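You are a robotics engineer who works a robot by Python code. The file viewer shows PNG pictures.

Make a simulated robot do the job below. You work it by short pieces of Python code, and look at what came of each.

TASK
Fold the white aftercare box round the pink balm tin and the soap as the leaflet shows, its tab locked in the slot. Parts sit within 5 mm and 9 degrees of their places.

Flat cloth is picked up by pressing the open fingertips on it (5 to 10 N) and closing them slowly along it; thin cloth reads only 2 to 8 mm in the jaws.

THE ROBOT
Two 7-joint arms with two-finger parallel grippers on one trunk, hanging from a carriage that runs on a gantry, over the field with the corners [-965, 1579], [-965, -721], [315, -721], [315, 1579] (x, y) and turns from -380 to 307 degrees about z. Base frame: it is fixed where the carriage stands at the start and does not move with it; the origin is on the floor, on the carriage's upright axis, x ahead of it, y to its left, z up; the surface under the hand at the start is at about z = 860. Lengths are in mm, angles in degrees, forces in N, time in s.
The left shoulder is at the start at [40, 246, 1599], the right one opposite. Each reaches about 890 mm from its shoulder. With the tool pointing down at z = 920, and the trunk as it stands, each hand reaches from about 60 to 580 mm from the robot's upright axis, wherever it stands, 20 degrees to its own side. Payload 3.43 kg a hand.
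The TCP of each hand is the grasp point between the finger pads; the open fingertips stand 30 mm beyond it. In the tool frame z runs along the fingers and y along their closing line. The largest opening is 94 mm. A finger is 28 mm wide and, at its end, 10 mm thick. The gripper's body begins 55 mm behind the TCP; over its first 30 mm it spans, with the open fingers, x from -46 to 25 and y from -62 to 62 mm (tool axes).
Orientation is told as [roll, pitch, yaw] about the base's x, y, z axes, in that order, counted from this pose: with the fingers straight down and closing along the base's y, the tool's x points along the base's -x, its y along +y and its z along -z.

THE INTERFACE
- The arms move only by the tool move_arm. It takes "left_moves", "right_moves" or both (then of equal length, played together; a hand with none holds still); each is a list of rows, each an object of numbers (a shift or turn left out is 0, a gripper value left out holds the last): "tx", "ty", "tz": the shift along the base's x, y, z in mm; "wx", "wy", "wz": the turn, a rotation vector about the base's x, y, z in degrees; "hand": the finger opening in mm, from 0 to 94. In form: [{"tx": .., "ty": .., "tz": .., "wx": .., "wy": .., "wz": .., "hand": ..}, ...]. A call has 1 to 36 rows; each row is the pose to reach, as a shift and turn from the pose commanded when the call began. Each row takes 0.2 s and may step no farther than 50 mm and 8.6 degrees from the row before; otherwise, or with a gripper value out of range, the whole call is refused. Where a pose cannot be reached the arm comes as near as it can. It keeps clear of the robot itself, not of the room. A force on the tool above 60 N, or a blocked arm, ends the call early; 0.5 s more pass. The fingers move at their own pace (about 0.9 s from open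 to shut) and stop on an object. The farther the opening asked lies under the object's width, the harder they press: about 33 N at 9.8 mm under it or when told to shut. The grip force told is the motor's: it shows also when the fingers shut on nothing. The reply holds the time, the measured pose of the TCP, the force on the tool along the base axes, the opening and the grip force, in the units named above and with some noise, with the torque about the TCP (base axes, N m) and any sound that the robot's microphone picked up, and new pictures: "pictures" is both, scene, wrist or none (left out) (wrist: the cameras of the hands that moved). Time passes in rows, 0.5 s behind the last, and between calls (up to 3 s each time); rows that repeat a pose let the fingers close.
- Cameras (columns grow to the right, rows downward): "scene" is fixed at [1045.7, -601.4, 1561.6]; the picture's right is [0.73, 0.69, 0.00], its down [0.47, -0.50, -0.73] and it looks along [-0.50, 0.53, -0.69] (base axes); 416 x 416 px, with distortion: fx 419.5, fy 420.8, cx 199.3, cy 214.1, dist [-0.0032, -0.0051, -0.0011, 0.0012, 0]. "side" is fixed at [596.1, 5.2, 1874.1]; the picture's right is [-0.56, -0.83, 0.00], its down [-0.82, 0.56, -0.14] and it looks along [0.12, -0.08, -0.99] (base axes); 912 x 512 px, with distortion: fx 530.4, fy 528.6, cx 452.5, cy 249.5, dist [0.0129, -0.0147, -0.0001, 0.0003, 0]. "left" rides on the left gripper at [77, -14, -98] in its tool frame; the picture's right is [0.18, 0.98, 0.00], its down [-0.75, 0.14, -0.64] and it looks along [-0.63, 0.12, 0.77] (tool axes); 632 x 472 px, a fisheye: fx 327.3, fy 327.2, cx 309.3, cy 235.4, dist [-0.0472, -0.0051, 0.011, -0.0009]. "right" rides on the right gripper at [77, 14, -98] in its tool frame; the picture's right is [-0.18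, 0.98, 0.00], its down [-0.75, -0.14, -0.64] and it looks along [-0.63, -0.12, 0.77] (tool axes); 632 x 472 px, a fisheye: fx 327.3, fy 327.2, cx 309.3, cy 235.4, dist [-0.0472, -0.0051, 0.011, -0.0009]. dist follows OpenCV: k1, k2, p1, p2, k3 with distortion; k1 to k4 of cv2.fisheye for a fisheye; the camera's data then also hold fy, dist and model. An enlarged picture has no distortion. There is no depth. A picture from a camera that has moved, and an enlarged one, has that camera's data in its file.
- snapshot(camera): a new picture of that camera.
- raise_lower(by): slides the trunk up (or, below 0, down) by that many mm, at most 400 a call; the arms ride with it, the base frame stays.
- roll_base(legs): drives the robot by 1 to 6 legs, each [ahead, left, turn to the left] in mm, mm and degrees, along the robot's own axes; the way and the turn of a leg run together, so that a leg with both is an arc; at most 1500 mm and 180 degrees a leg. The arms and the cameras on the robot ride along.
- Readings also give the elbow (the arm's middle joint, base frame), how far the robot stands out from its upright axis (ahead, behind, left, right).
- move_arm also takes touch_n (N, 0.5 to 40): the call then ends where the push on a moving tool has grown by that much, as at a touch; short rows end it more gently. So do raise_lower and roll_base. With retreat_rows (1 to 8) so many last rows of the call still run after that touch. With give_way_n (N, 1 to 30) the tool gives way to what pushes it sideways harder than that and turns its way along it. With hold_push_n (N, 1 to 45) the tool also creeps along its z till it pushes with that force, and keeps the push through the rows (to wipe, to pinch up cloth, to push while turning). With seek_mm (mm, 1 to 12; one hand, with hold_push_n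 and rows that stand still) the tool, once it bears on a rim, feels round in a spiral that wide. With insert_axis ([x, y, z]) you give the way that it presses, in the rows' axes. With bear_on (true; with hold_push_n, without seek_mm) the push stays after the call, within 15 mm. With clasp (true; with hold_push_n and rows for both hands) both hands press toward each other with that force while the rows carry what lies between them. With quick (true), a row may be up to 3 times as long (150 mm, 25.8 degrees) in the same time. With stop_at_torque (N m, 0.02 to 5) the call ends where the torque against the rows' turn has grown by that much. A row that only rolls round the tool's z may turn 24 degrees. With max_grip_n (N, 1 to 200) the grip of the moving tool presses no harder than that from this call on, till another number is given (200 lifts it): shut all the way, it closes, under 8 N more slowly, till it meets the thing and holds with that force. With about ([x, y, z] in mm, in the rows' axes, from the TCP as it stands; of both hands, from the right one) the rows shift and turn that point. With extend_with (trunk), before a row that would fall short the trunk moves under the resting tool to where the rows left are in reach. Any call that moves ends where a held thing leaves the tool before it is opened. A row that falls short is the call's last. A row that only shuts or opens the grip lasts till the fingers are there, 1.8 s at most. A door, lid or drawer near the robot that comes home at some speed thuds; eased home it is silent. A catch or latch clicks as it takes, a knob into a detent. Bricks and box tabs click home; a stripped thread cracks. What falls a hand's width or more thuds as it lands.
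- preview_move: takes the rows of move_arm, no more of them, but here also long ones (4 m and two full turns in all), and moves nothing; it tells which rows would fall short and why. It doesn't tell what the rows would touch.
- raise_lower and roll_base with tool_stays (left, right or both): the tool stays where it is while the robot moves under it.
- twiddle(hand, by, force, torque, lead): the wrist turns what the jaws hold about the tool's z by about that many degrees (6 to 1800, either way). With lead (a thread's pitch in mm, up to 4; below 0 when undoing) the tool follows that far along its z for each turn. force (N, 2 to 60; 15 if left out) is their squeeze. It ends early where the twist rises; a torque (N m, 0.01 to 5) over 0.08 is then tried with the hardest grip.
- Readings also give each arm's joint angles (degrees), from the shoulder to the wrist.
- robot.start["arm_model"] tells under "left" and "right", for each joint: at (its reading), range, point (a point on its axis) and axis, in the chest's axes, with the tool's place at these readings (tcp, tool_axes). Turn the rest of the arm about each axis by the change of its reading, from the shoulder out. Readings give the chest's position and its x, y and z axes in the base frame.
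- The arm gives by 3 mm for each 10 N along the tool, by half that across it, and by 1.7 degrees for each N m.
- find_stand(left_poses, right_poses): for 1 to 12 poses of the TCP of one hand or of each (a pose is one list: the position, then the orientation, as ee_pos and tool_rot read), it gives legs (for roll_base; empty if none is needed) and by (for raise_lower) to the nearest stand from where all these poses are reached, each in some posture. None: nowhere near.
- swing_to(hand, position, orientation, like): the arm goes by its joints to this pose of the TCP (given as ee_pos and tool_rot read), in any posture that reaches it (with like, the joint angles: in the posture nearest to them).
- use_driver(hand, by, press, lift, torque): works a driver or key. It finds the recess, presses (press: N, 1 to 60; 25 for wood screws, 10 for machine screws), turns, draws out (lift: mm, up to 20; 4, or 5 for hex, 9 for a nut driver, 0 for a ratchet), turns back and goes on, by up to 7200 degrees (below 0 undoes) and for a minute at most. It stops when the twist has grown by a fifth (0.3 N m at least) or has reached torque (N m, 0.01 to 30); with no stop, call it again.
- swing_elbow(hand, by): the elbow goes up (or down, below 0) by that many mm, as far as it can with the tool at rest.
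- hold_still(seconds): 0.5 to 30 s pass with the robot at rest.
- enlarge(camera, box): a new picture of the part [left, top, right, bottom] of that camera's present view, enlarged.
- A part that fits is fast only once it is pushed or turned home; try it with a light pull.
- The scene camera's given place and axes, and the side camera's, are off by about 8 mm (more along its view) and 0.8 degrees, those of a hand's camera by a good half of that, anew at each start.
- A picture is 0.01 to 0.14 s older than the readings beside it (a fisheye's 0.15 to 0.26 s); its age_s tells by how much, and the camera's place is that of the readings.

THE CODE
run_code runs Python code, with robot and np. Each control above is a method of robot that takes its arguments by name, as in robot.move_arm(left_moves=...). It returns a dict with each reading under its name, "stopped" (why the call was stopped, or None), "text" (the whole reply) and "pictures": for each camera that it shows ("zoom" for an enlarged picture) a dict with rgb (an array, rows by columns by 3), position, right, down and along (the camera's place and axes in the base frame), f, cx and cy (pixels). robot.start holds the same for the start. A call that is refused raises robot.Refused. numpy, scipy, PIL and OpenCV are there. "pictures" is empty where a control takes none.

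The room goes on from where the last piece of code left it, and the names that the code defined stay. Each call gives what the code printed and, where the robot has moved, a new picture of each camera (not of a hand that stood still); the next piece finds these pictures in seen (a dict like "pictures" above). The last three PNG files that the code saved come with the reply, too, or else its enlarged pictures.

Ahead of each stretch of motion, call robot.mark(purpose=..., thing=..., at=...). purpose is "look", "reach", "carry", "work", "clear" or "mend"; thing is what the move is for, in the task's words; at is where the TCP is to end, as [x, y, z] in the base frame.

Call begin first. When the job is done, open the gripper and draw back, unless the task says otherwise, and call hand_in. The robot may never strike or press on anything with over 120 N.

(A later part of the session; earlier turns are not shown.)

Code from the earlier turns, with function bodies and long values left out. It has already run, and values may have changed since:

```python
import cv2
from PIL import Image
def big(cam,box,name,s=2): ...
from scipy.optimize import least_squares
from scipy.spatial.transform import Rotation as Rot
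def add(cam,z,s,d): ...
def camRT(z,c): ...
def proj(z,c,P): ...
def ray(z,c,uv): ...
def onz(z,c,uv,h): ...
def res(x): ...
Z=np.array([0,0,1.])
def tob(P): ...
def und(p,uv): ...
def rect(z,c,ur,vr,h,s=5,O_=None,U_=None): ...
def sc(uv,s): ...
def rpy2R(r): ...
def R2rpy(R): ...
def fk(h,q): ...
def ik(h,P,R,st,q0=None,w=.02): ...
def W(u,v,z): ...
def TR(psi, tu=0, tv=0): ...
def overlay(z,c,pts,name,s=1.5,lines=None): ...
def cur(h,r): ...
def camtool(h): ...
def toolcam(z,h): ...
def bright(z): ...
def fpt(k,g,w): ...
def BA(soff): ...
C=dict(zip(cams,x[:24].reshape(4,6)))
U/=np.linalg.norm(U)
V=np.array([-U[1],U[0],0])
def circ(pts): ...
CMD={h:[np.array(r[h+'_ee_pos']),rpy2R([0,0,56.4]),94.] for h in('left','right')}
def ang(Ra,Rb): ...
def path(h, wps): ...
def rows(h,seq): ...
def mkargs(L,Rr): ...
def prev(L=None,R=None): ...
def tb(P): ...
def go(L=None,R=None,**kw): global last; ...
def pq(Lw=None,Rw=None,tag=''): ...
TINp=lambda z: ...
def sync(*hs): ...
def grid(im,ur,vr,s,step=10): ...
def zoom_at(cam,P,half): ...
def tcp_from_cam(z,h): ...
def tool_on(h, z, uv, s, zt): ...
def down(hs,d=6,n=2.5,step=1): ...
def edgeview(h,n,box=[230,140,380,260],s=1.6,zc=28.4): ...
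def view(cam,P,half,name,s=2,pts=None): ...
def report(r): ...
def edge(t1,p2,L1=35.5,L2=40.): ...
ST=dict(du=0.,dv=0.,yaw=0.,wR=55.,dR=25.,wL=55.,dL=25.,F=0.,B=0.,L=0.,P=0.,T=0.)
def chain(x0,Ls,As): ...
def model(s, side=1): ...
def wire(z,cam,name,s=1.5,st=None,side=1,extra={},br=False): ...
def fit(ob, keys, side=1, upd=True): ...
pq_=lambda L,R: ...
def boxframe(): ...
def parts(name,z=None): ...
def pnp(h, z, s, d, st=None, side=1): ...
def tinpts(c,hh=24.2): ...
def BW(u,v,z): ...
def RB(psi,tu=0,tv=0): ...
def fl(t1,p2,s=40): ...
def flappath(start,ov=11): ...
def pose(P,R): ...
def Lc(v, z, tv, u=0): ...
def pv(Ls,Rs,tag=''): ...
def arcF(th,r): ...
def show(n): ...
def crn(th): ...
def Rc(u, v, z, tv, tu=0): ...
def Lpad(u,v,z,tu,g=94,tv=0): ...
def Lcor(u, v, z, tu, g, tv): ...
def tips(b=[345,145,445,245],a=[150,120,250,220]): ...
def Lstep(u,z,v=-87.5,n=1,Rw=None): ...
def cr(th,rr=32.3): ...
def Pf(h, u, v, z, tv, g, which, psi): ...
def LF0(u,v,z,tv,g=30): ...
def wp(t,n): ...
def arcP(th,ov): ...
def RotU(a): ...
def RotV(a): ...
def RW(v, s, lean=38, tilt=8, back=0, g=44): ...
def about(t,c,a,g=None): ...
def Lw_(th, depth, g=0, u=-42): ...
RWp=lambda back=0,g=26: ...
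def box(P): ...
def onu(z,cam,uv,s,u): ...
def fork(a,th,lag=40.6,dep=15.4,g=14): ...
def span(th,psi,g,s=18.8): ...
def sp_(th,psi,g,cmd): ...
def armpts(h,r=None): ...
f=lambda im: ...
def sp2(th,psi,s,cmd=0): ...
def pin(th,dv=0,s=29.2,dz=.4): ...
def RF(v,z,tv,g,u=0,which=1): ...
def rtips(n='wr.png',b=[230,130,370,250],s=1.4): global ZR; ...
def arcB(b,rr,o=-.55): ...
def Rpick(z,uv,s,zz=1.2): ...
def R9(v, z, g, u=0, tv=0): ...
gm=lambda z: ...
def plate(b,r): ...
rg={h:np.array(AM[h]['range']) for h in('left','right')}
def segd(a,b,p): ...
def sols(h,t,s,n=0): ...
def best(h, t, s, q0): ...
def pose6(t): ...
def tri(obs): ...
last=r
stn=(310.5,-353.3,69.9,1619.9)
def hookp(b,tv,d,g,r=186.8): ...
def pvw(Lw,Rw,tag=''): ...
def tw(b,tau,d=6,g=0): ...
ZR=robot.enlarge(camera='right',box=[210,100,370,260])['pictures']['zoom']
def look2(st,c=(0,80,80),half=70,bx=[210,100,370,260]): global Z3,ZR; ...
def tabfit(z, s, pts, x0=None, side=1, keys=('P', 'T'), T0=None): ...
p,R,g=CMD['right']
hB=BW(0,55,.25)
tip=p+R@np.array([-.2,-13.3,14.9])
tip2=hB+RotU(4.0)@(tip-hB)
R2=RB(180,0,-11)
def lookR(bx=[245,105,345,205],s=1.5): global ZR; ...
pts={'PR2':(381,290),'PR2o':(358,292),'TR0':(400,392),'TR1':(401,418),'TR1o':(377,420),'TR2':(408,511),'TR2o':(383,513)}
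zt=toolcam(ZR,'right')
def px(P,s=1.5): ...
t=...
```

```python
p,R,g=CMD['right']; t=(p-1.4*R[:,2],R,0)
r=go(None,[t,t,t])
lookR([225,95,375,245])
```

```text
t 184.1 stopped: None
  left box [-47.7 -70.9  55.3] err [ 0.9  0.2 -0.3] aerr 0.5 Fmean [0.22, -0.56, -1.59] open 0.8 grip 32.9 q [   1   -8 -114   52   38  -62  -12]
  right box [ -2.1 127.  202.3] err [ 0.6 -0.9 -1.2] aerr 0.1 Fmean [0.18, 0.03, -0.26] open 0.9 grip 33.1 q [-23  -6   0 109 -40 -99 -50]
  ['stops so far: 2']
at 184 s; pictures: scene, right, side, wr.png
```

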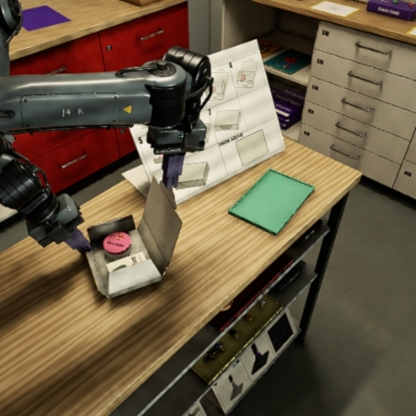

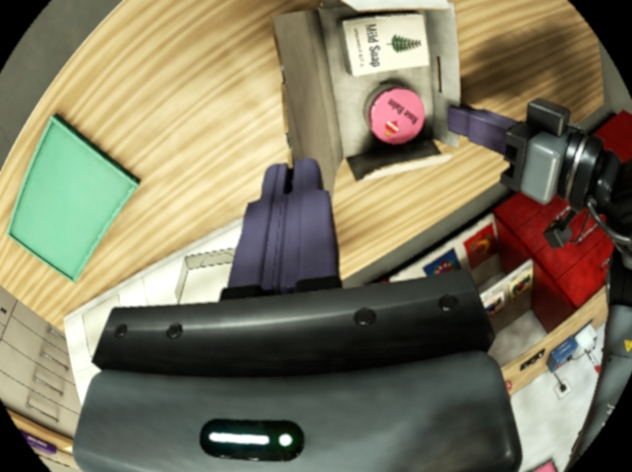

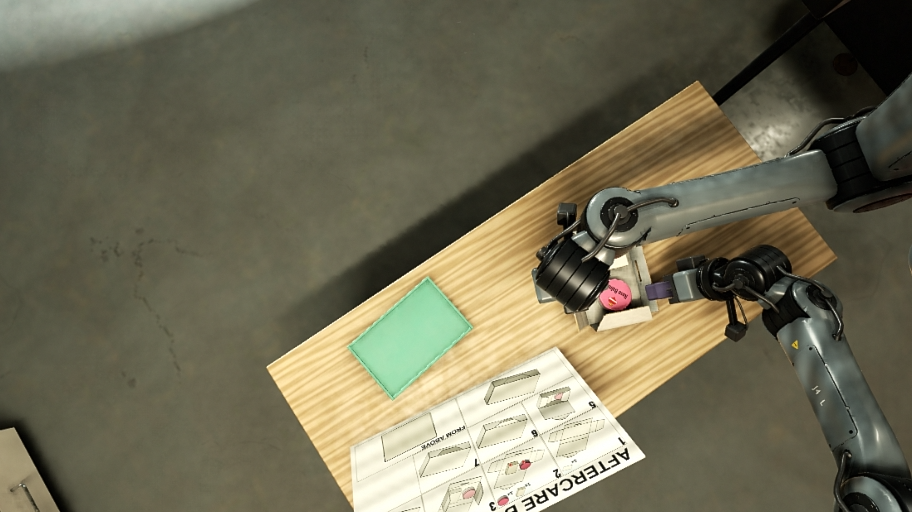

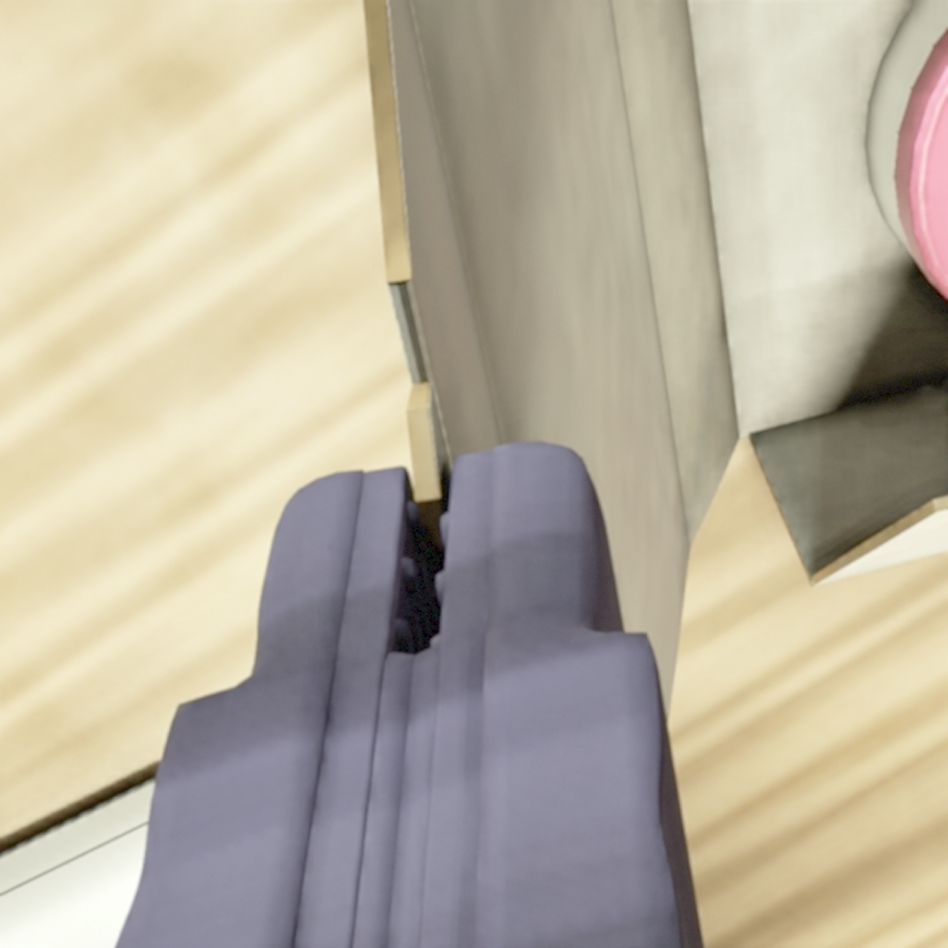

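```python
pm,Rm=cur('right',last); R=CMD['right'][1]
cr=pm+R@np.array([0,0,36.2]); q=box(cr); r0=np.hypot(q[1]-55,q[2]-.25); b0=np.degrees(np.arctan2(q[2]-.25,q[1]-55)); print(q,r0,b0)
def tw2(b,tv,rr,g=0,dz=36.2):
    a=np.radians(b); Rr=RB(180,0,tv); return (BW(q[0]-.6,55+rr*np.cos(a)+.4,.25+rr*np.sin(a)+.7)-dz*Rr[:,2],Rr,g)
n=10
TW=[tw2(b0+(29-b0)*(1-np.cos(np.pi*k/n))/2*.5+(29-b0)*k/n*.5,-11+71*k/n,r0+.3*k/n) for k in range(1,n+1)]
pv(None,TW)
pv(None,TW+[tw2(29,66,r0+.3)])
qq,e,pts=ik('right',TW[-1][0],TW[-1][1],stn,np.array(last['right_joint angles'])); print(np.round(qq),e,[np.round(box(p)) for p in pts[3:6]],[np.round(box(p)) for p in armpts('left')[3:6]])
```

```text
[ -0.6 115.1 166.7] 177.01316944956113 70.13865947101729
 | every row is in reach
 | every row is in reach
[-31.  -1. -15.  80.  18.  11. -87.] 0.010143408120704595 [array([  79., -227.,  454.]), array([ -2., -45., 251.]), array([ -1.,  15., 200.])] [array([-329., -105.,  430.]), array([-113., -177.,  259.]), array([ -45., -150.,  231.])]
at 184 s; pictures: scene, side
```

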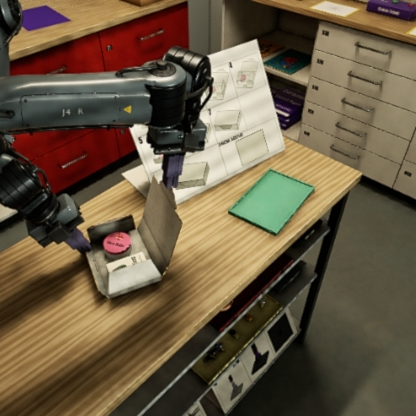

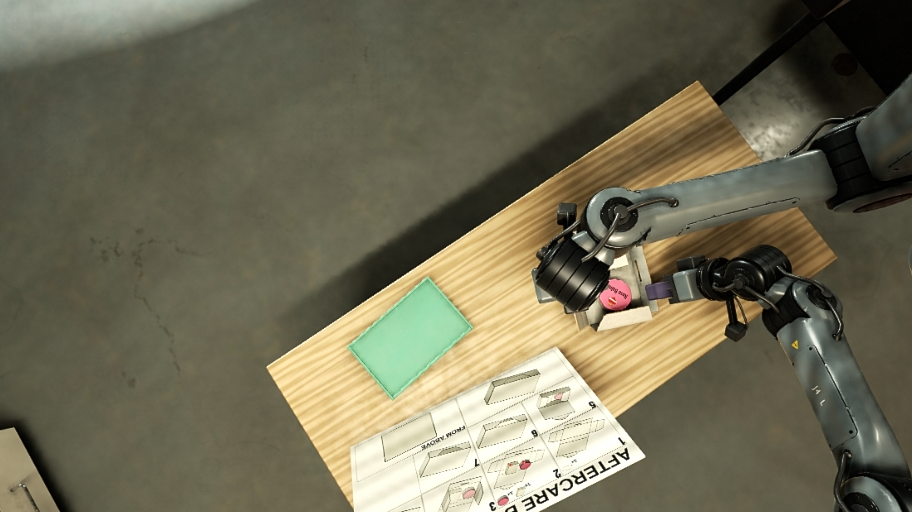

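```python
robot.mark(purpose='work',thing='small tab of the lid flap',at=list(TW[-1][0]))
r=go(None,TW[:9])
lookR([225,70,405,250])
Z3=zoom_at('scene',BW(0,130,50),65); wire(Z3,'scene','b.png',2.2,st=dict(ST,B=29,L=3,P=8,T=100))
```

```text
t 186.3 stopped: None
  left box [-48.2 -71.   55.3] err [ 0.4  0.1 -0.3] aerr 0.6 F [-0.87, 0.3, 0.1] open 0.8 grip 33.3 q [   1   -8 -114   52   38  -62  -12]
  right box [ -1.5 182.4 116.4] err [ 0.4 -0.2  0.8] aerr 0.5 F [0.91, 0.68, 0.8] open 0.8 grip 32.8 q [  0  30 -82  81  59 -28 -44]
  ['stops so far: 2']
at 186 s; pictures: scene, right, side, wr.png, b.png
```

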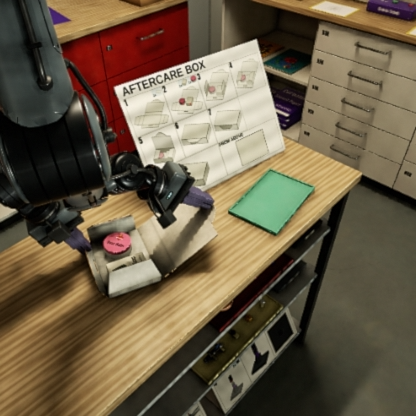

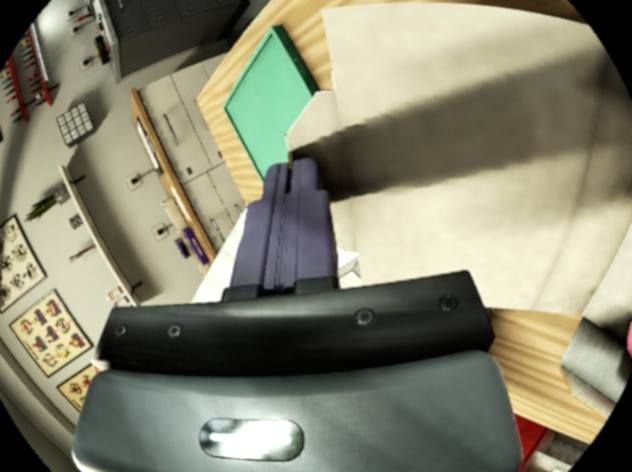

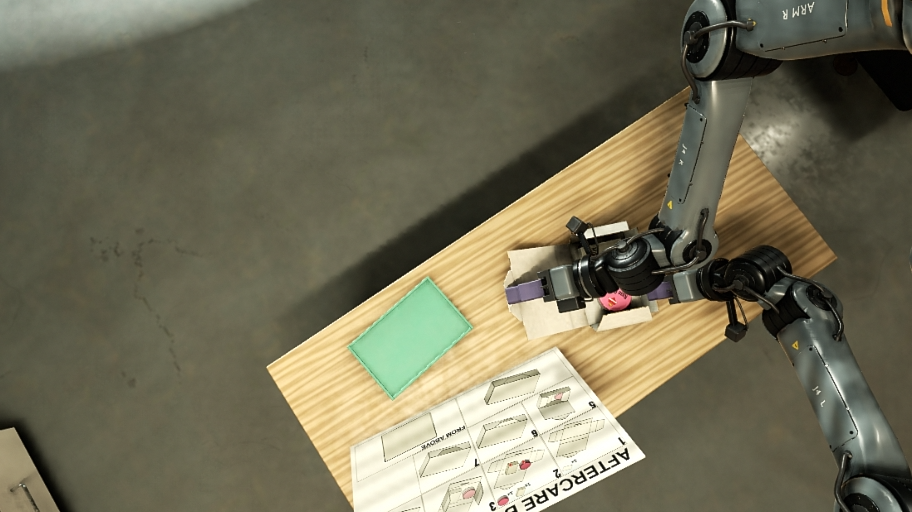

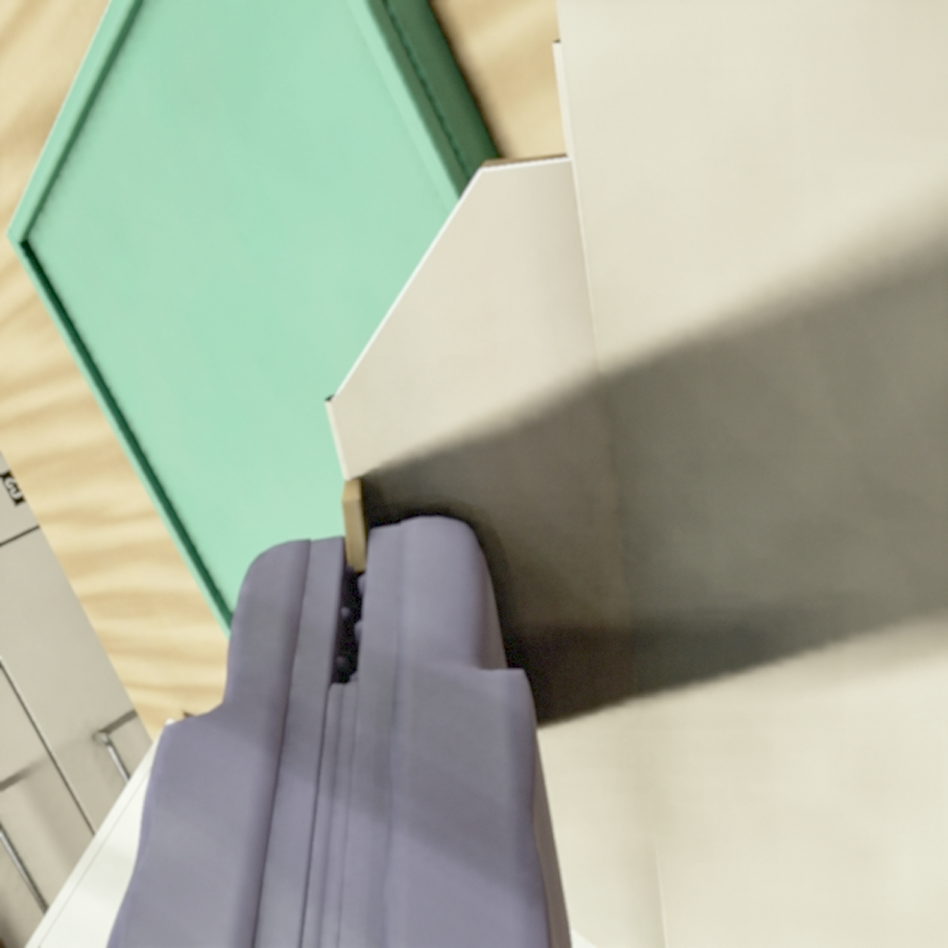

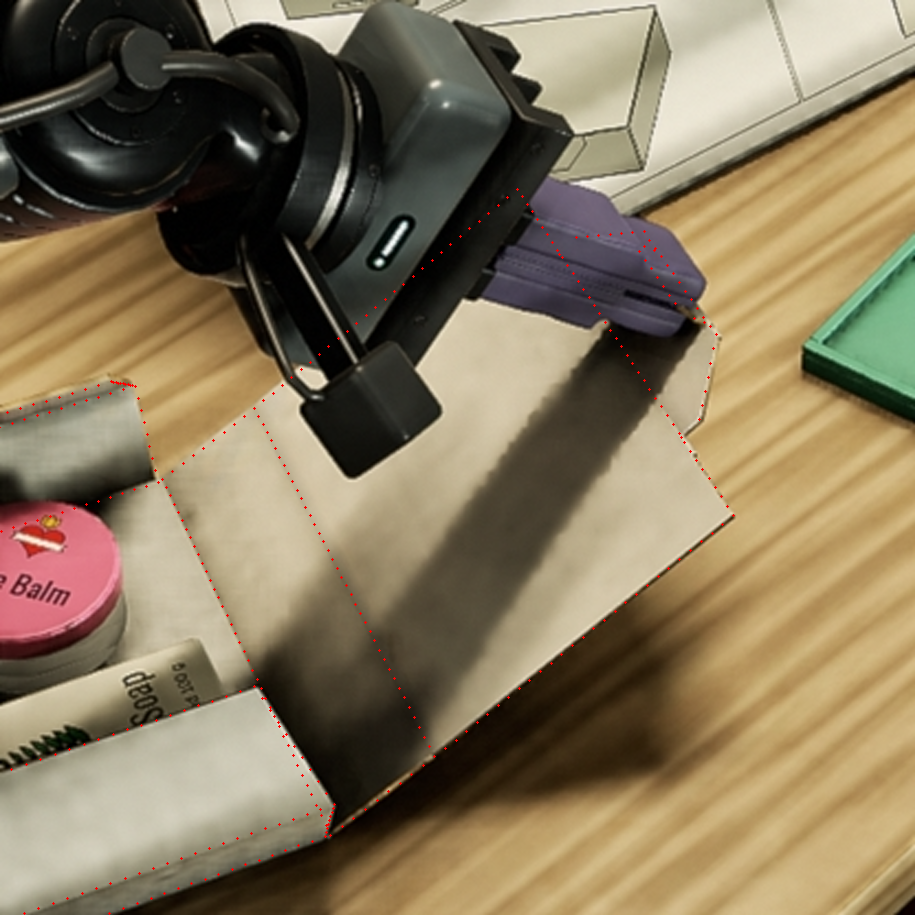

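```python
pts={'PR0':(570,160),'PR1':(483,167),'PR2':(332,402),'TR1':(360,500),'TR1o':(344,502),'TR2':(366,568),'TR2o':(350,570)}
x=tabfit(ZR,1.5,pts,x0=[0,0,36,-100,100,0])
o=fit([('scene',Z3,2.2,{'LR':(733,515),'KR':(430,757),'HR':(331,833),'PR1':(702,417),'PR2':(720,339),'PR0':(683,434)})],['du','dv','B','L','P'],upd=False)
```

```text
crease x,y,z [ 0.   0.9 34.2] P dir -112.3 tab 108.7 yaw -1.1 tip [-0.   0.3 24.6] rms 0.18
{'du': -3.5, 'dv': 5.1, 'B': 31.2, 'L': 0.2, 'P': 1.8} rms mm 0.51
at 186 s; pictures: none, as the robot has not moved
```

```python
ST.update(du=-3.4,dv=5.0)
def chainpts(B,L,P):
    a=np.radians([B,B+L,B+L+P]); K=np.array([55,.25])+38.5*np.array([np.cos(a[0]),np.sin(a[0])]); Hp=K+112.2*np.array([np.cos(a[1]),np.sin(a[1])]); Ht=Hp+26.5*np.array([np.cos(a[2]),np.sin(a[2])]); return Ht,np.degrees(a[2])
def edge(B,L,P,a,tv,g,clr=0):
    Ht,d=chainpts(B,L,P); d=np.radians(d); E=Ht-a*np.array([np.cos(d),np.sin(d)])+(.95+clr)*np.array([np.sin(d),-np.cos(d)]); return RF(E[0],E[1],tv,g)
e1=tw2(28,61,r0+.3)
base=[e1,tw2(28,55,r0+2,26,46),RF(232,105,15,30),RF(226,58,-28,30)]
for tv in(-35,-40,-45,-50,-55):
    pv(None,base+[edge(30,8,2,14,-32,30),edge(55,12,3,14,(tv-32)/2,28),edge(75,14,4,14,tv,28),edge(96,16,4,14,tv,26),edge(96,16,4,14,tv/2,20),edge(90,16,4,14,20,4)],'lean %d'%tv)
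```

```text
lean -35 | right hand would fall short: row 7 (row 7: joint 6 at its end (1 is at the shoulder); short by 36.0 mm and 1.0 degrees; another posture of the arm reaches the last pose)
lean -40 | right hand would fall short: row 6, 7, 8 (row 6: joint 6 at its end (1 is at the shoulder); short by 7.0 mm and 0.0 degrees; another posture of the arm reaches the last pose)
lean -45 | right hand would fall short: row 6, 7, 8 (row 6: joint 6 at its end (1 is at the shoulder); short by 17.0 mm and 2.0 degrees; another posture of the arm reaches the last pose)
lean -50 | right hand would fall short: row 6, 7, 8, 9 (row 6: joint 6 at its end (1 is at the shoulder); short by 23.0 mm and 3.0 degrees; another posture of the arm reaches the last pose)
lean -55 | right hand would fall short: row 6, 7, 8, 9 (row 6: joint 6 at its end (1 is at the shoulder); short by 27.0 mm and 4.0 degrees; another posture of the arm reaches the last pose)
at 186 s; pictures: scene, side
```

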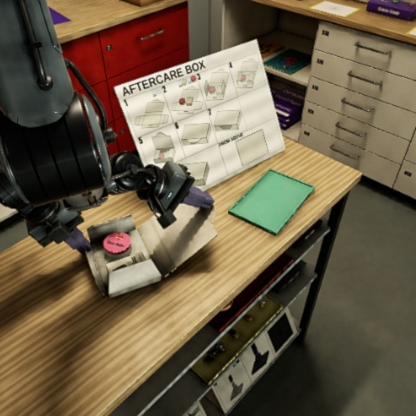

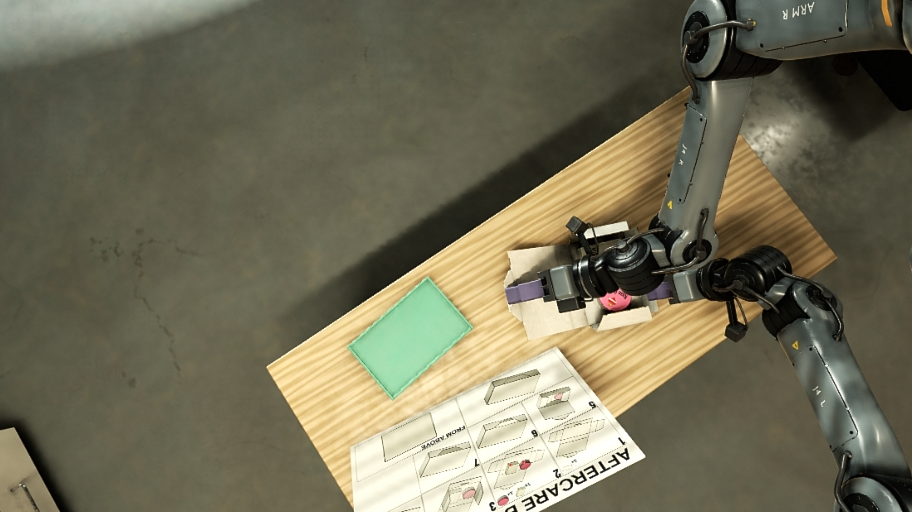

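```python
rng=np.random.default_rng(0)
def allsol(h,t,s,n=10):
    out=[]
    for i in range(n):
        q0=rg[h][:,0]+(rg[h][:,1]-rg[h][:,0])*rng.uniform(.15,.85,7); q0[3]=90
        q,e,m,pts=best(h,t,s,q0)
        if e<1 and not any(abs(q-o[0]).max()<8 for o in out): out.append((q,m,box(pts[3])))
    return out
for tv in(-30,-40,-50,-60):
    for nm,t in(('top',edge(96,16,4,14,tv,26)),('mid',edge(60,12,3,14,tv,28))):
        print(tv,nm,[(np.round(q).astype(int).tolist(),int(m),np.round(e).astype(int).tolist()) for q,m,e in allsol('right',t,stn,8)])
```

```text
-30 top [([56, 32, -120, 105, -59, -11, 73], 25, [234, 166, 578])]
-30 mid [([-14, -2, -10, 97, 4, -112, -81], 2, [71, -136, 426]), ([64, 27, -121, 91, -60, 4, 66], 24, [205, 201, 609])]
-40 top [([58, 28, -122, 97, -60, 4, 70], 23, [214, 179, 580])]
-40 mid [([65, 21, -124, 81, -62, 19, 62], 21, [174, 210, 606])]
-50 top [([58, 23, -124, 87, -62, 19, 65], 21, [186, 187, 576])]
-50 mid [([70, -23, 147, 69, 59, 39, 138], 0, [-39, 205, 628]), ([64, 13, -129, 67, -66, 35, 55], 17, [132, 213, 595])]
-60 top [([57, 16, -128, 75, -65, 34, 59], 18, [149, 191, 565])]
-60 mid [([59, 1, -141, 46, -74, 57, 41], 6, [64, 198, 567]), ([58, -12, 147, 40, 81, 54, 162], 0, [26, 187, 561])]
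at 186 s; pictures: none, as the robot has not moved
```

```python
print(np.round(box(armpts('right')[3])))
q0=np.array([64,21,-124,81,-62,19,62.])
for nm,t in(('rel',tw2(28,55,r0+2,26,46)),('h15',RF(232,105,15,30)),('h0',RF(232,100,0,30)),('pre',RF(228,85,-20,30)),('hook-15',RF(222,55,-15,30)),('hook-25',RF(222,55,-25,30)),('30',edge(30,8,2,14,-28,30)),('45',edge(45,10,2,14,-38,30)),('60',edge(60,12,3,14,-45,30)),('96',edge(96,16,4,14,-50,26)),('96b',edge(96,16,4,14,-20,26)),('al',edge(90,16,4,14,20,4))):
    q,e,m,pts=best('right',t,stn,q0); print(nm,np.round(q).astype(int),'e%.0f m%.0f'%(e,m),np.round(box(pts[3])))
```

```text
[227. -72. 453.]
rel [  47    2 -147   79  -62  -90  121] e27 m0 [ 74. 148. 509.]
h15 [ 18  39 -71  95 -27 -56  10] e0 m49 [273.  24. 496.]
h0 [  52   31 -106   86  -50  -29   51] e0 m34 [230. 159. 565.]
pre [  58   18 -117   64  -57    3   51] e0 m27 [158. 196. 576.]
hook-15 [  53   20 -112   63  -54   -6   48] e0 m30 [165. 177. 552.]
hook-25 [  54   11 -119   47  -59   12   45] e0 m25 [114. 185. 550.]
30 [  60   18 -120   66  -60   10   54] e0 m24 [155. 200. 580.]
45 [  63   17 -125   69  -63   22   56] e0 m21 [150. 211. 596.]
60 [  65   18 -126   75  -64   27   59] e0 m20 [156. 213. 602.]
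96 [  58   23 -124   87  -62   19   65] e0 m22 [186. 187. 576.]
96b [  52   35 -118  111  -58  -27   74] e0 m26 [250. 150. 570.]
al [  56   19 -145  119  -38  -77   91] e0 m2 [169. 181. 559.]
at 186 s; pictures: none, as the robot has not moved
```

```python
Rs=[tw2(28.5,58,r0+.3),tw2(28,62,r0+.3),tw2(28,62,r0+.3,30),tw2(29,59,r0+.3,30),tw2(31,54,r0+.3,30),tw2(33,48,r0+.3,30)]
sv=list(CMD['right']); CMD['right']=list(Rs[-1])
Rs+=path('right',[wp(RF(222,116,18,30),4),wp(RF(230,104,-14,30),4)]); CMD['right']=sv
pv(None,Rs)
robot.mark(purpose='work',thing='small tab of the lid flap',at=list(Rs[-1][0]))
r=go(None,Rs)
print(np.round(box(armpts('right')[3])))
lookR([215,70,375,230])
Z3=zoom_at('scene',BW(0,150,50),50); wire(Z3,'scene','b.png',2.2,st=dict(ST,B=22,L=0,P=0,T=55))
```

```text
| every row is in reach
Traceback (most recent call last):
  File "code157", line 6, in <module>
    r=go(None,Rs)
  File "code16", line 53, in go
    S,a=mkargs(L,R); r=robot.move_arm(**a,**kw); last=r
                       ~~~~~~~~~~~~~~^^^^^^^^^^
Refused: row 1 steps farther than a row can; nothing moved
at 186 s; pictures: scene, side
```

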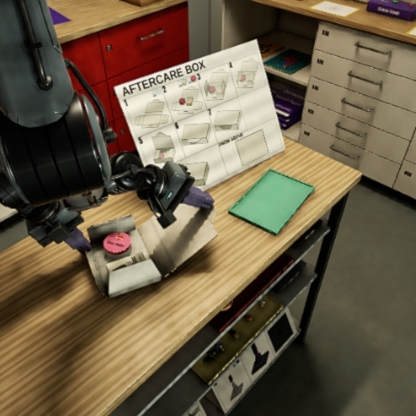

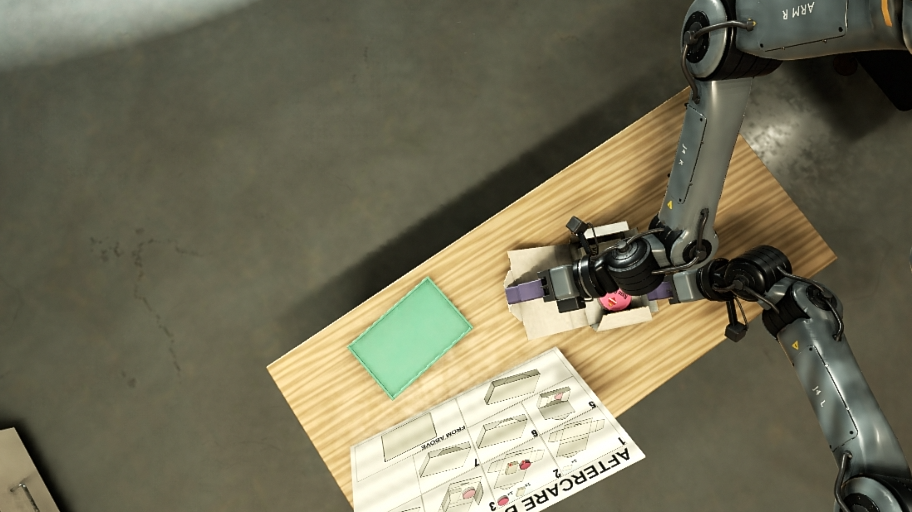

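```python
def tw2(b,tv,rr,g=0,dz=36.2):
    a=np.radians(b); Rr=RB(180,0,tv); return (BW(-1.1,55+rr*np.cos(a)+.4,.25+rr*np.sin(a)+.7)-dz*Rr[:,2],Rr,g)
def steps(h,S):
    S=[tuple(CMD[h])]+list(S); print(h,'steps mm',[round(float(np.linalg.norm(b[0]-a[0]))) for a,b in zip(S,S[1:])],'deg max %.1f'%max(ang(a[1],b[1]) for a,b in zip(S,S[1:])),'end',np.round(box(S[-1][0]),1))
Rs=[tw2(29.5,58,r0+.3),tw2(28,62,r0+.3),tw2(28,62,r0+.3,30),tw2(29,59,r0+.3,30),tw2(31,54,r0+.3,30),tw2(33,48,r0+.3,30)]
sv=list(CMD['right']); CMD['right']=list(Rs[-1])
Rs+=path('right',[wp(RF(222,116,18,30),4),wp(RF(230,104,-14,30),4)]); CMD['right']=sv
print(r0,box(CMD['right'][0])); steps('right',Rs); pv(None,Rs)
```

```text
177.01316944956113 [ -1.1 177.6 115.6]
right steps mm [8, 6, 0, 4, 8, 8, 9, 8, 7, 6, 6, 6, 6, 7] deg max 8.0 end [ -1.  223.2 137.9]
 | every row is in reach
at 186 s; pictures: scene, side
```

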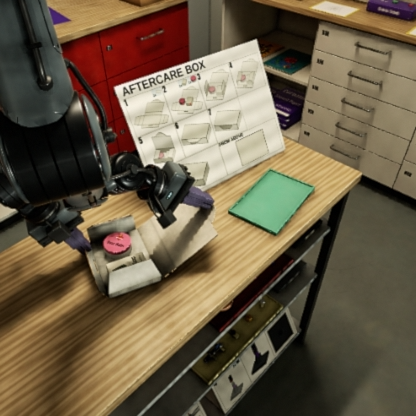

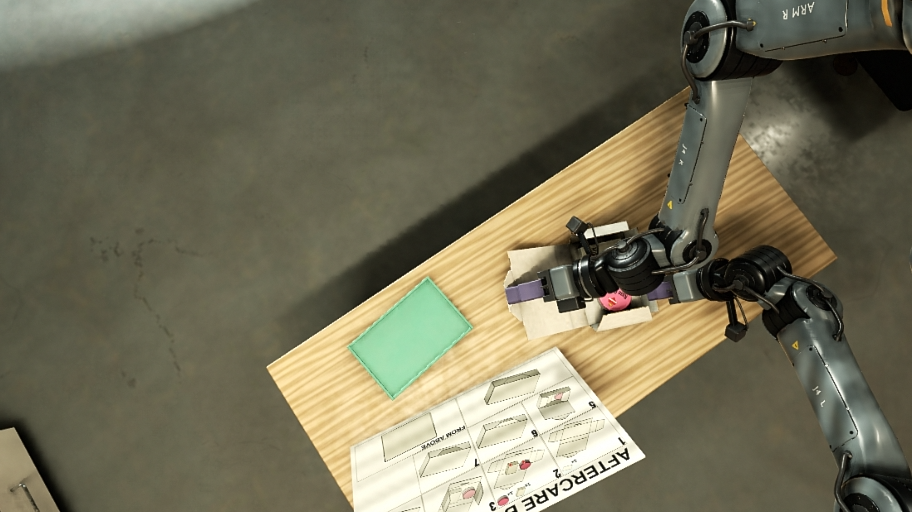

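```python
robot.mark(purpose='work',thing='small tab of the lid flap',at=list(Rs[-1][0]))
r=go(None,Rs)
print(np.round(box(armpts('right')[3])))
lookR([215,70,375,230])
Z3=zoom_at('scene',BW(0,150,50),50); wire(Z3,'scene','b.png',2.2,st=dict(ST,B=22,L=0,P=0,T=55))
```

```text
t 190.3 stopped: None
  left box [-47.8 -70.8  55.4] err [ 0.9  0.3 -0.2] aerr 0.6 F [-0.3, -0.33, -0.3] open 0.8 grip 33.5 q [   1   -8 -114   52   38  -62  -12]
  right box [  0.4 227.5 136.6] err [ 1.5 -0.7 -1.3] aerr 0.3 F [-0.19, -0.61, -0.1] open 29.8 grip 0.0 q [  4  -1   1  72 -68 -90 -21]
  ['stops so far: 2']
[ 80. -27. 426.]
at 190 s; pictures: scene, right, side, wr.png, b.png
```

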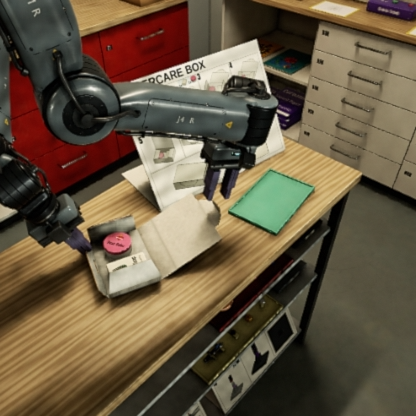

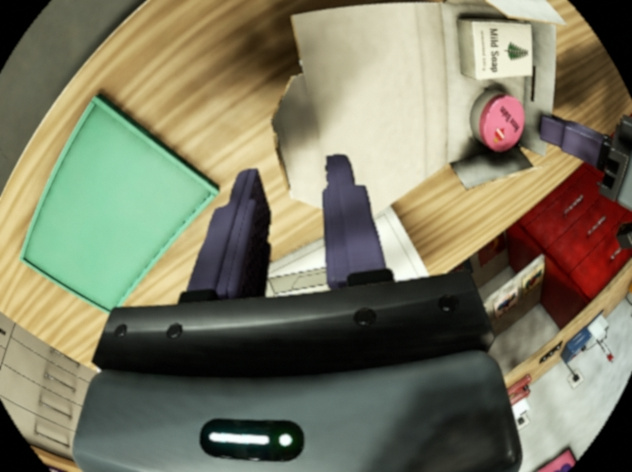

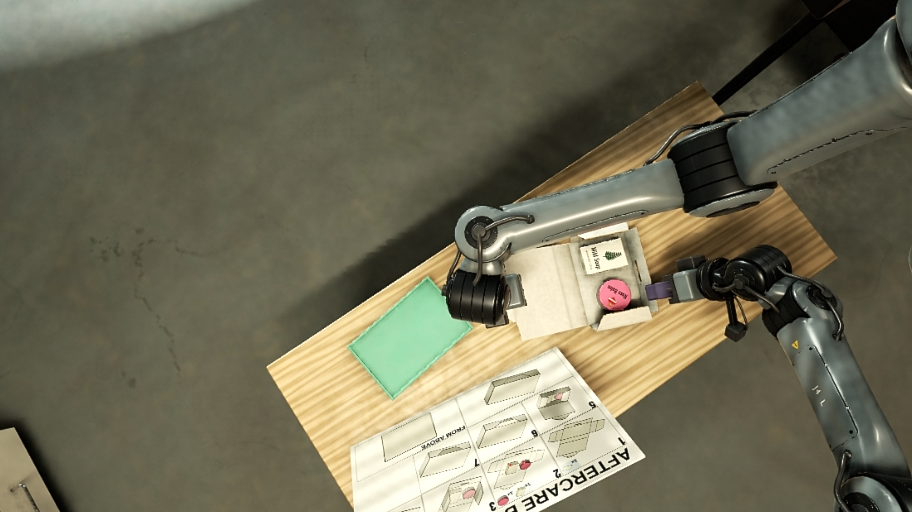

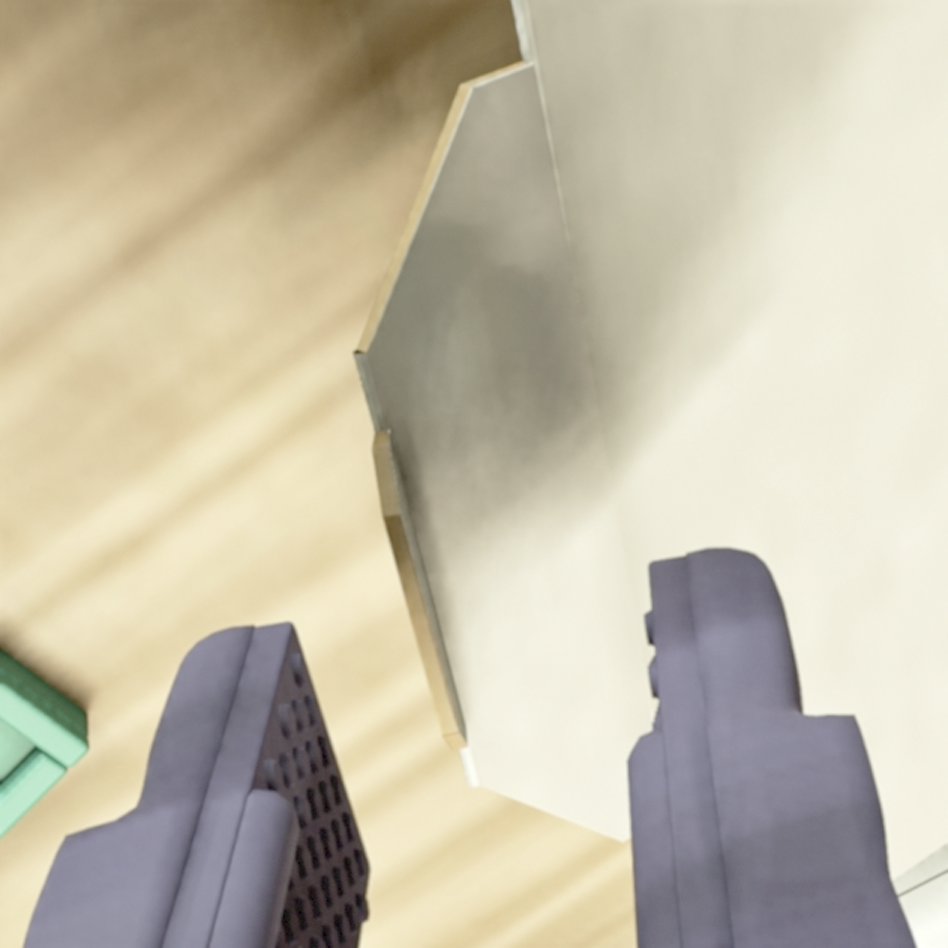

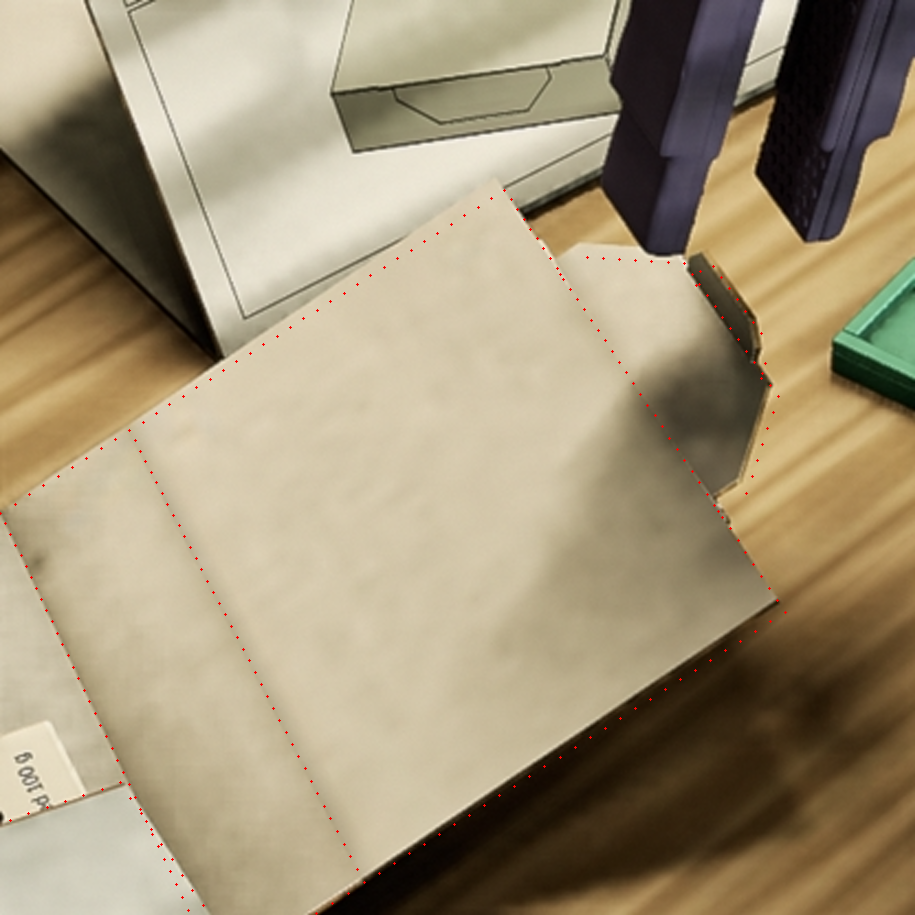

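```python
pts={'PR0':(533,65),'PR1':(472,88),'PR1o':(460,84),'PR2':(367,353),'PR2o':(355,352),'TR1':(390,452),'TR1o':(374,452),'TR2':(401,515),'TR2o':(385,517),'TL2':(459,734),'TL2o':(444,737),'PL2':(480,785),'PL1':(625,840)}
x=tabfit(ZR,1.5,pts,x0=[0,0,60,-50,55,0])
ST.update(B=23,L=0,P=0,T=55)
o=fit([('scene',Z3,2.2,{'LR':(778,600),'LL':(496,178),'KR':(358,874),'KL':(129,428),'PR1':(738,482),'PR2':(768,385),'PL2':(682,256),'PL1':(580,243),'TL2':(700,254),'TR2':(754,322)})],['du','dv','B','L','P','T'],upd=False)
p,R,g=CMD['right']; print('crease in command frame',box(p+R@x[:3]))
```

```text
crease x,y,z [ -2.2 -10.1  65.3] P dir -50.5 tab 54.3 yaw -0.4 tip [-2.2 -9.4 55.7] rms 0.19
{'du': -5.8, 'dv': 5.1, 'B': 20.9, 'L': 2.7, 'P': -3.0, 'T': 60.4} rms mm 0.55
crease in command frame [ -3.2 217.2  72.1]
at 190 s; pictures: none, as the robot has not moved
```

```python
robot.mark(purpose='reach',thing='small tab of the lid flap',at=list(CMD['right'][0]))
r=robot.swing_elbow(hand='right',by=140); last=r; report(r); print(np.round(box(armpts('right')[3])))
for tv in(-40,-45,-50,-55):
    pv(None,[RF(224,62,-25,30),edge(30,6,2,14,-30,30),edge(45,10,2,14,-38,30),edge(60,12,3,14,(tv-38)/2,28),edge(78,14,4,12,tv,28),edge(92,16,4,12,tv,20),edge(92,16,4,22,tv,20),edge(90,16,4,20,tv/2,14),edge(84,16,4,20,12,4)],'lean %d'%tv)
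```

```text
t 191.3 stopped: None
  left box [-47.7 -70.6  55.4] err [ 0.9  0.4 -0.2] aerr 0.6 F [0.6, 0.13, -0.9] open 0.8 grip 32.7 q [   1   -8 -114   52   38  -62  -12]
  right box [ -0.8 227.1 136.3] err [ 0.3 -1.  -1.6] aerr 0.3 F [-0.26, -0.43, -0.2] open 29.8 grip 0.0 q [  9   4  -6  66 -83 -84  -1]
  ['right hand out of reach, approached as far as the arm can: row 1', 'stops so far: 2']
[103.   4. 433.]
lean -40 | right hand would fall short: row 4, 5, 6, 7 (row 4: joint 6 at its end (1 is at the shoulder); short by 40.0 mm and 1.0 degrees; another posture of the arm reaches the last pose)
lean -45 | right hand would fall short: row 4, 5, 6, 7, 8 (row 4: joint 6 at its end (1 is at the shoulder); short by 40.0 mm and 3.0 degrees; another posture of the arm reaches the last pose)
lean -50 | right hand would fall short: row 4, 5, 6, 7, 8 (row 4: joint 6 at its end (1 is at the shoulder); short by 38.0 mm and 6.0 degrees; another posture of the arm reaches the last pose)
lean -55 | right hand would fall short: row 4, 5, 6, 7, 8 (row 4: joint 6 at its end (1 is at the shoulder); short by 39.0 mm and 8.0 degrees; another posture of the arm reaches the last pose)
at 191 s; pictures: scene, side
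```

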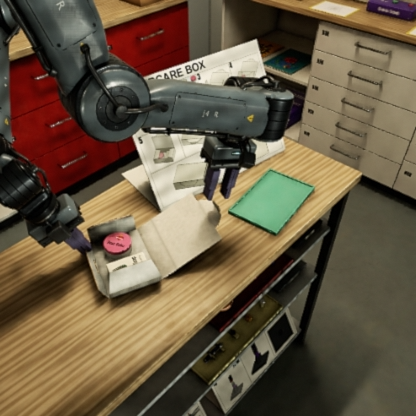

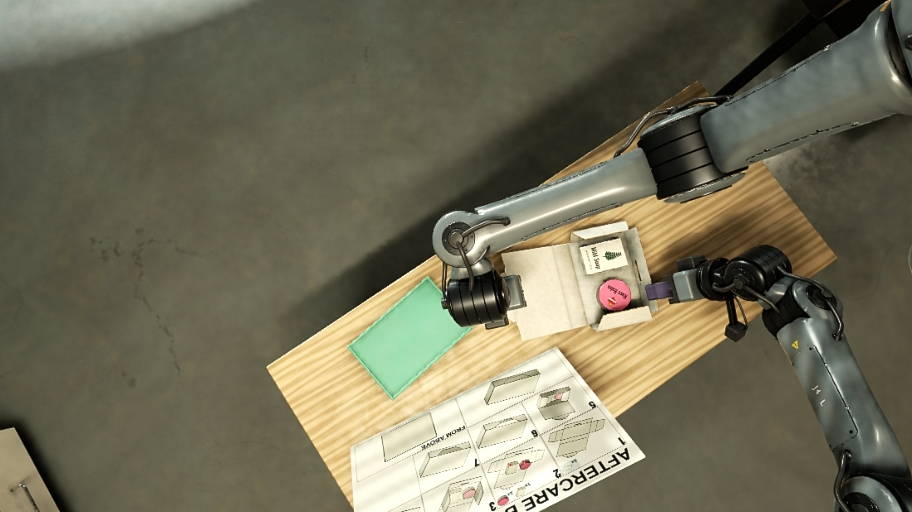

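```python
def jpath(h,qa,qb,g=30):
    A=np.array(last['chest axes']).T; c=np.array(last['chest position'])
    for s in np.linspace(0,1,7):
        p_,R_,pts_=fk(h,qa+(qb-qa)*s); P=A@p_+c; Rr=A@R_
        tp=[box(P+30.8*Rr[:,2]+k*(g/2+10)*Rr[:,1]+x*14*Rr[:,0]) for k in(1,-1) for x in(1,-1)]
        print('  s%.2f tcp'%s,np.round(box(P)),'low z %.0f'%min(t[2] for t in tp),'elbow',np.round(box(A@pts_[3]+c)))
qa=np.array(last['right_joint angles'])
for t in(RF(230,104,-14,30),RF(232,100,-22,30)):
  for q0 in([56,25,-112,75,-54,-12,52.],[42,27,-80,68,-66,-25,40.]):
    qb,e,pts_=ik('right',t[0],t[1],stn,np.array(q0),w=.0001); print(np.round(qb),e); jpath('right',qa,qb)
```

```text
[ 44.  27. -86.  72. -69. -23.  41.] 4.383268650230053e-05
  s0.00 tcp [  0. 222. 137.] low z 101 elbow [103.   4. 433.]
  s0.17 tcp [-35. 257. 156.] low z 121 elbow [117.  36. 444.]
  s0.33 tcp [-62. 272. 166.] low z 133 elbow [132.  64. 458.]
  s0.50 tcp [-75. 273. 168.] low z 134 elbow [148.  89. 474.]
  s0.67 tcp [-70. 262. 162.] low z 128 elbow [165. 111. 493.]
  s0.83 tcp [-46. 244. 151.] low z 116 elbow [183. 130. 513.]
  s1.00 tcp [ -3. 223. 139.] low z 103 elbow [203. 145. 535.]
[ 28.  23. -55.  68. -80. -43.  29.] 0.00012491806971040115
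  s0.00 tcp [  0. 222. 137.] low z 101 elbow [103.   4. 433.]
  s0.17 tcp [-14. 239. 145.] low z 109 elbow [117.  22. 439.]
  s0.33 tcp [-24. 248. 149.] low z 114 elbow [131.  38. 446.]
  s0.50 tcp [-29. 249. 151.] low z 116 elbow [145.  53. 455.]
  s0.67 tcp [-28. 245. 149.] low z 114 elbow [159.  67. 464.]
  s0.83 tcp [-19. 236. 145.] low z 109 elbow [173.  80. 475.]
  s1.00 tcp [ -3. 223. 139.] low z 103 elbow [188.  91. 486.]
[ 49.  21. -94.  60. -72.  -9.  40.] 0.00014413111718138111
  s0.00 tcp [  0. 222. 137.] low z 101 elbow [103.   4. 433.]
  s0.17 tcp [-54. 251. 153.] low z 118 elbow [110.  41. 445.]
  s0.33 tcp [-91. 259. 162.] low z 126 elbow [118.  74. 460.]
  s0.50 tcp [-105.  254.  160.] low z 124 elbow [128. 103. 479.]
  s0.67 tcp [-94. 244. 152.] low z 115 elbow [139. 129. 499.]
  s0.83 tcp [-59. 235. 142.] low z 104 elbow [151. 151. 522.]
  s1.00 tcp [ -3. 229. 136.] low z 98 elbow [166. 170. 547.]
[ 41.  20. -74.  56. -79. -23.  32.] 0.00011765997252322803
  s0.00 tcp [  0. 222. 137.] low z 101 elbow [103.   4. 433.]
  s0.17 tcp [-37. 242. 146.] low z 110 elbow [112.  33. 442.]
  s0.33 tcp [-61. 249. 151.] low z 115 elbow [121.  60. 454.]
  s0.50 tcp [-70. 247. 150.] low z 113 elbow [130.  84. 468.]
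  s0.67 tcp [-63. 241. 146.] low z 109 elbow [140. 106. 483.]
  s0.83 tcp [-40. 235. 140.] low z 102 elbow [152. 126. 500.]
  s1.00 tcp [ -3. 229. 136.] low z 98 elbow [164. 143. 518.]
at 191 s; pictures: none, as the robot has not moved
```

```python
t=RF(230,102,-16,30)
qb,e,pts_=ik('right',t[0],t[1],stn,np.array([50,25,-98,72,-64,-16,46.]),w=.0001); print(np.round(qb),e); jpath('right',qa,qb)
print(R2rpy(cur('right',last)[1]), last['right_tool_rot'])
robot.mark(purpose='reach',thing='small tab of the lid flap',at=list(t[0]))
r=robot.swing_to(hand='right',position=[float(v) for v in t[0]],orientation=[float(v) for v in R2rpy(t[1])],like=[float(v) for v in qb]); last=r; CMD['right']=[t[0],t[1],30]; report(r); print(np.round(box(armpts('right')[3])))
for tv in(-40,-45,-50,-55):
    pv(None,[RF(224,62,-25,30),edge(30,6,2,14,-30,30),edge(45,10,2,14,-38,30),edge(60,12,3,14,(tv-38)/2,28),edge(78,14,4,12,tv,28),edge(92,16,4,12,tv,20),edge(92,16,4,22,tv,20),edge(90,16,4,20,tv/2,14),edge(84,16,4,20,12,4)],'lean %d'%tv)
```

```text
[ 42.  25. -81.  68. -72. -24.  39.] 3.1703550822541446e-05
  s0.00 tcp [  0. 222. 137.] low z 101 elbow [103.   4. 433.]
  s0.17 tcp [-34. 252. 153.] low z 118 elbow [116.  34. 443.]
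  s0.33 tcp [-59. 265. 161.] low z 127 elbow [130.  61. 456.]
  s0.50 tcp [-71. 265. 162.] low z 128 elbow [144.  86. 471.]
  s0.67 tcp [-65. 256. 157.] low z 122 elbow [160. 107. 488.]
  s0.83 tcp [-43. 241. 147.] low z 111 elbow [176. 126. 507.]
  s1.00 tcp [ -3. 224. 137.] low z 101 elbow [194. 141. 528.]
[ 14.    0.2 157.5] [14.0, 0.2, 157.5]
t 194.0 stopped: None
  left box [-47.7 -70.7  55.3] err [ 1.   0.3 -0.3] aerr 0.6 F [0.35, -0.62, -0.5] open 0.8 grip 32.7 q [   1   -8 -114   52   38  -62  -12]
  right box [ -1.1 229.8 137.2] err [0.  0.5 1. ] aerr 0.3 F [-0.46, 0.36, 0.6] open 29.8 grip 0.1 q [ 42  25 -81  68 -72 -24  38]
  ['stops so far: 2']
[195. 141. 527.]
lean -40 | every row is in reach
lean -45 | every row is in reach
lean -50 | every row is in reach
lean -55 | every row is in reach
at 194 s; pictures: scene, side
```

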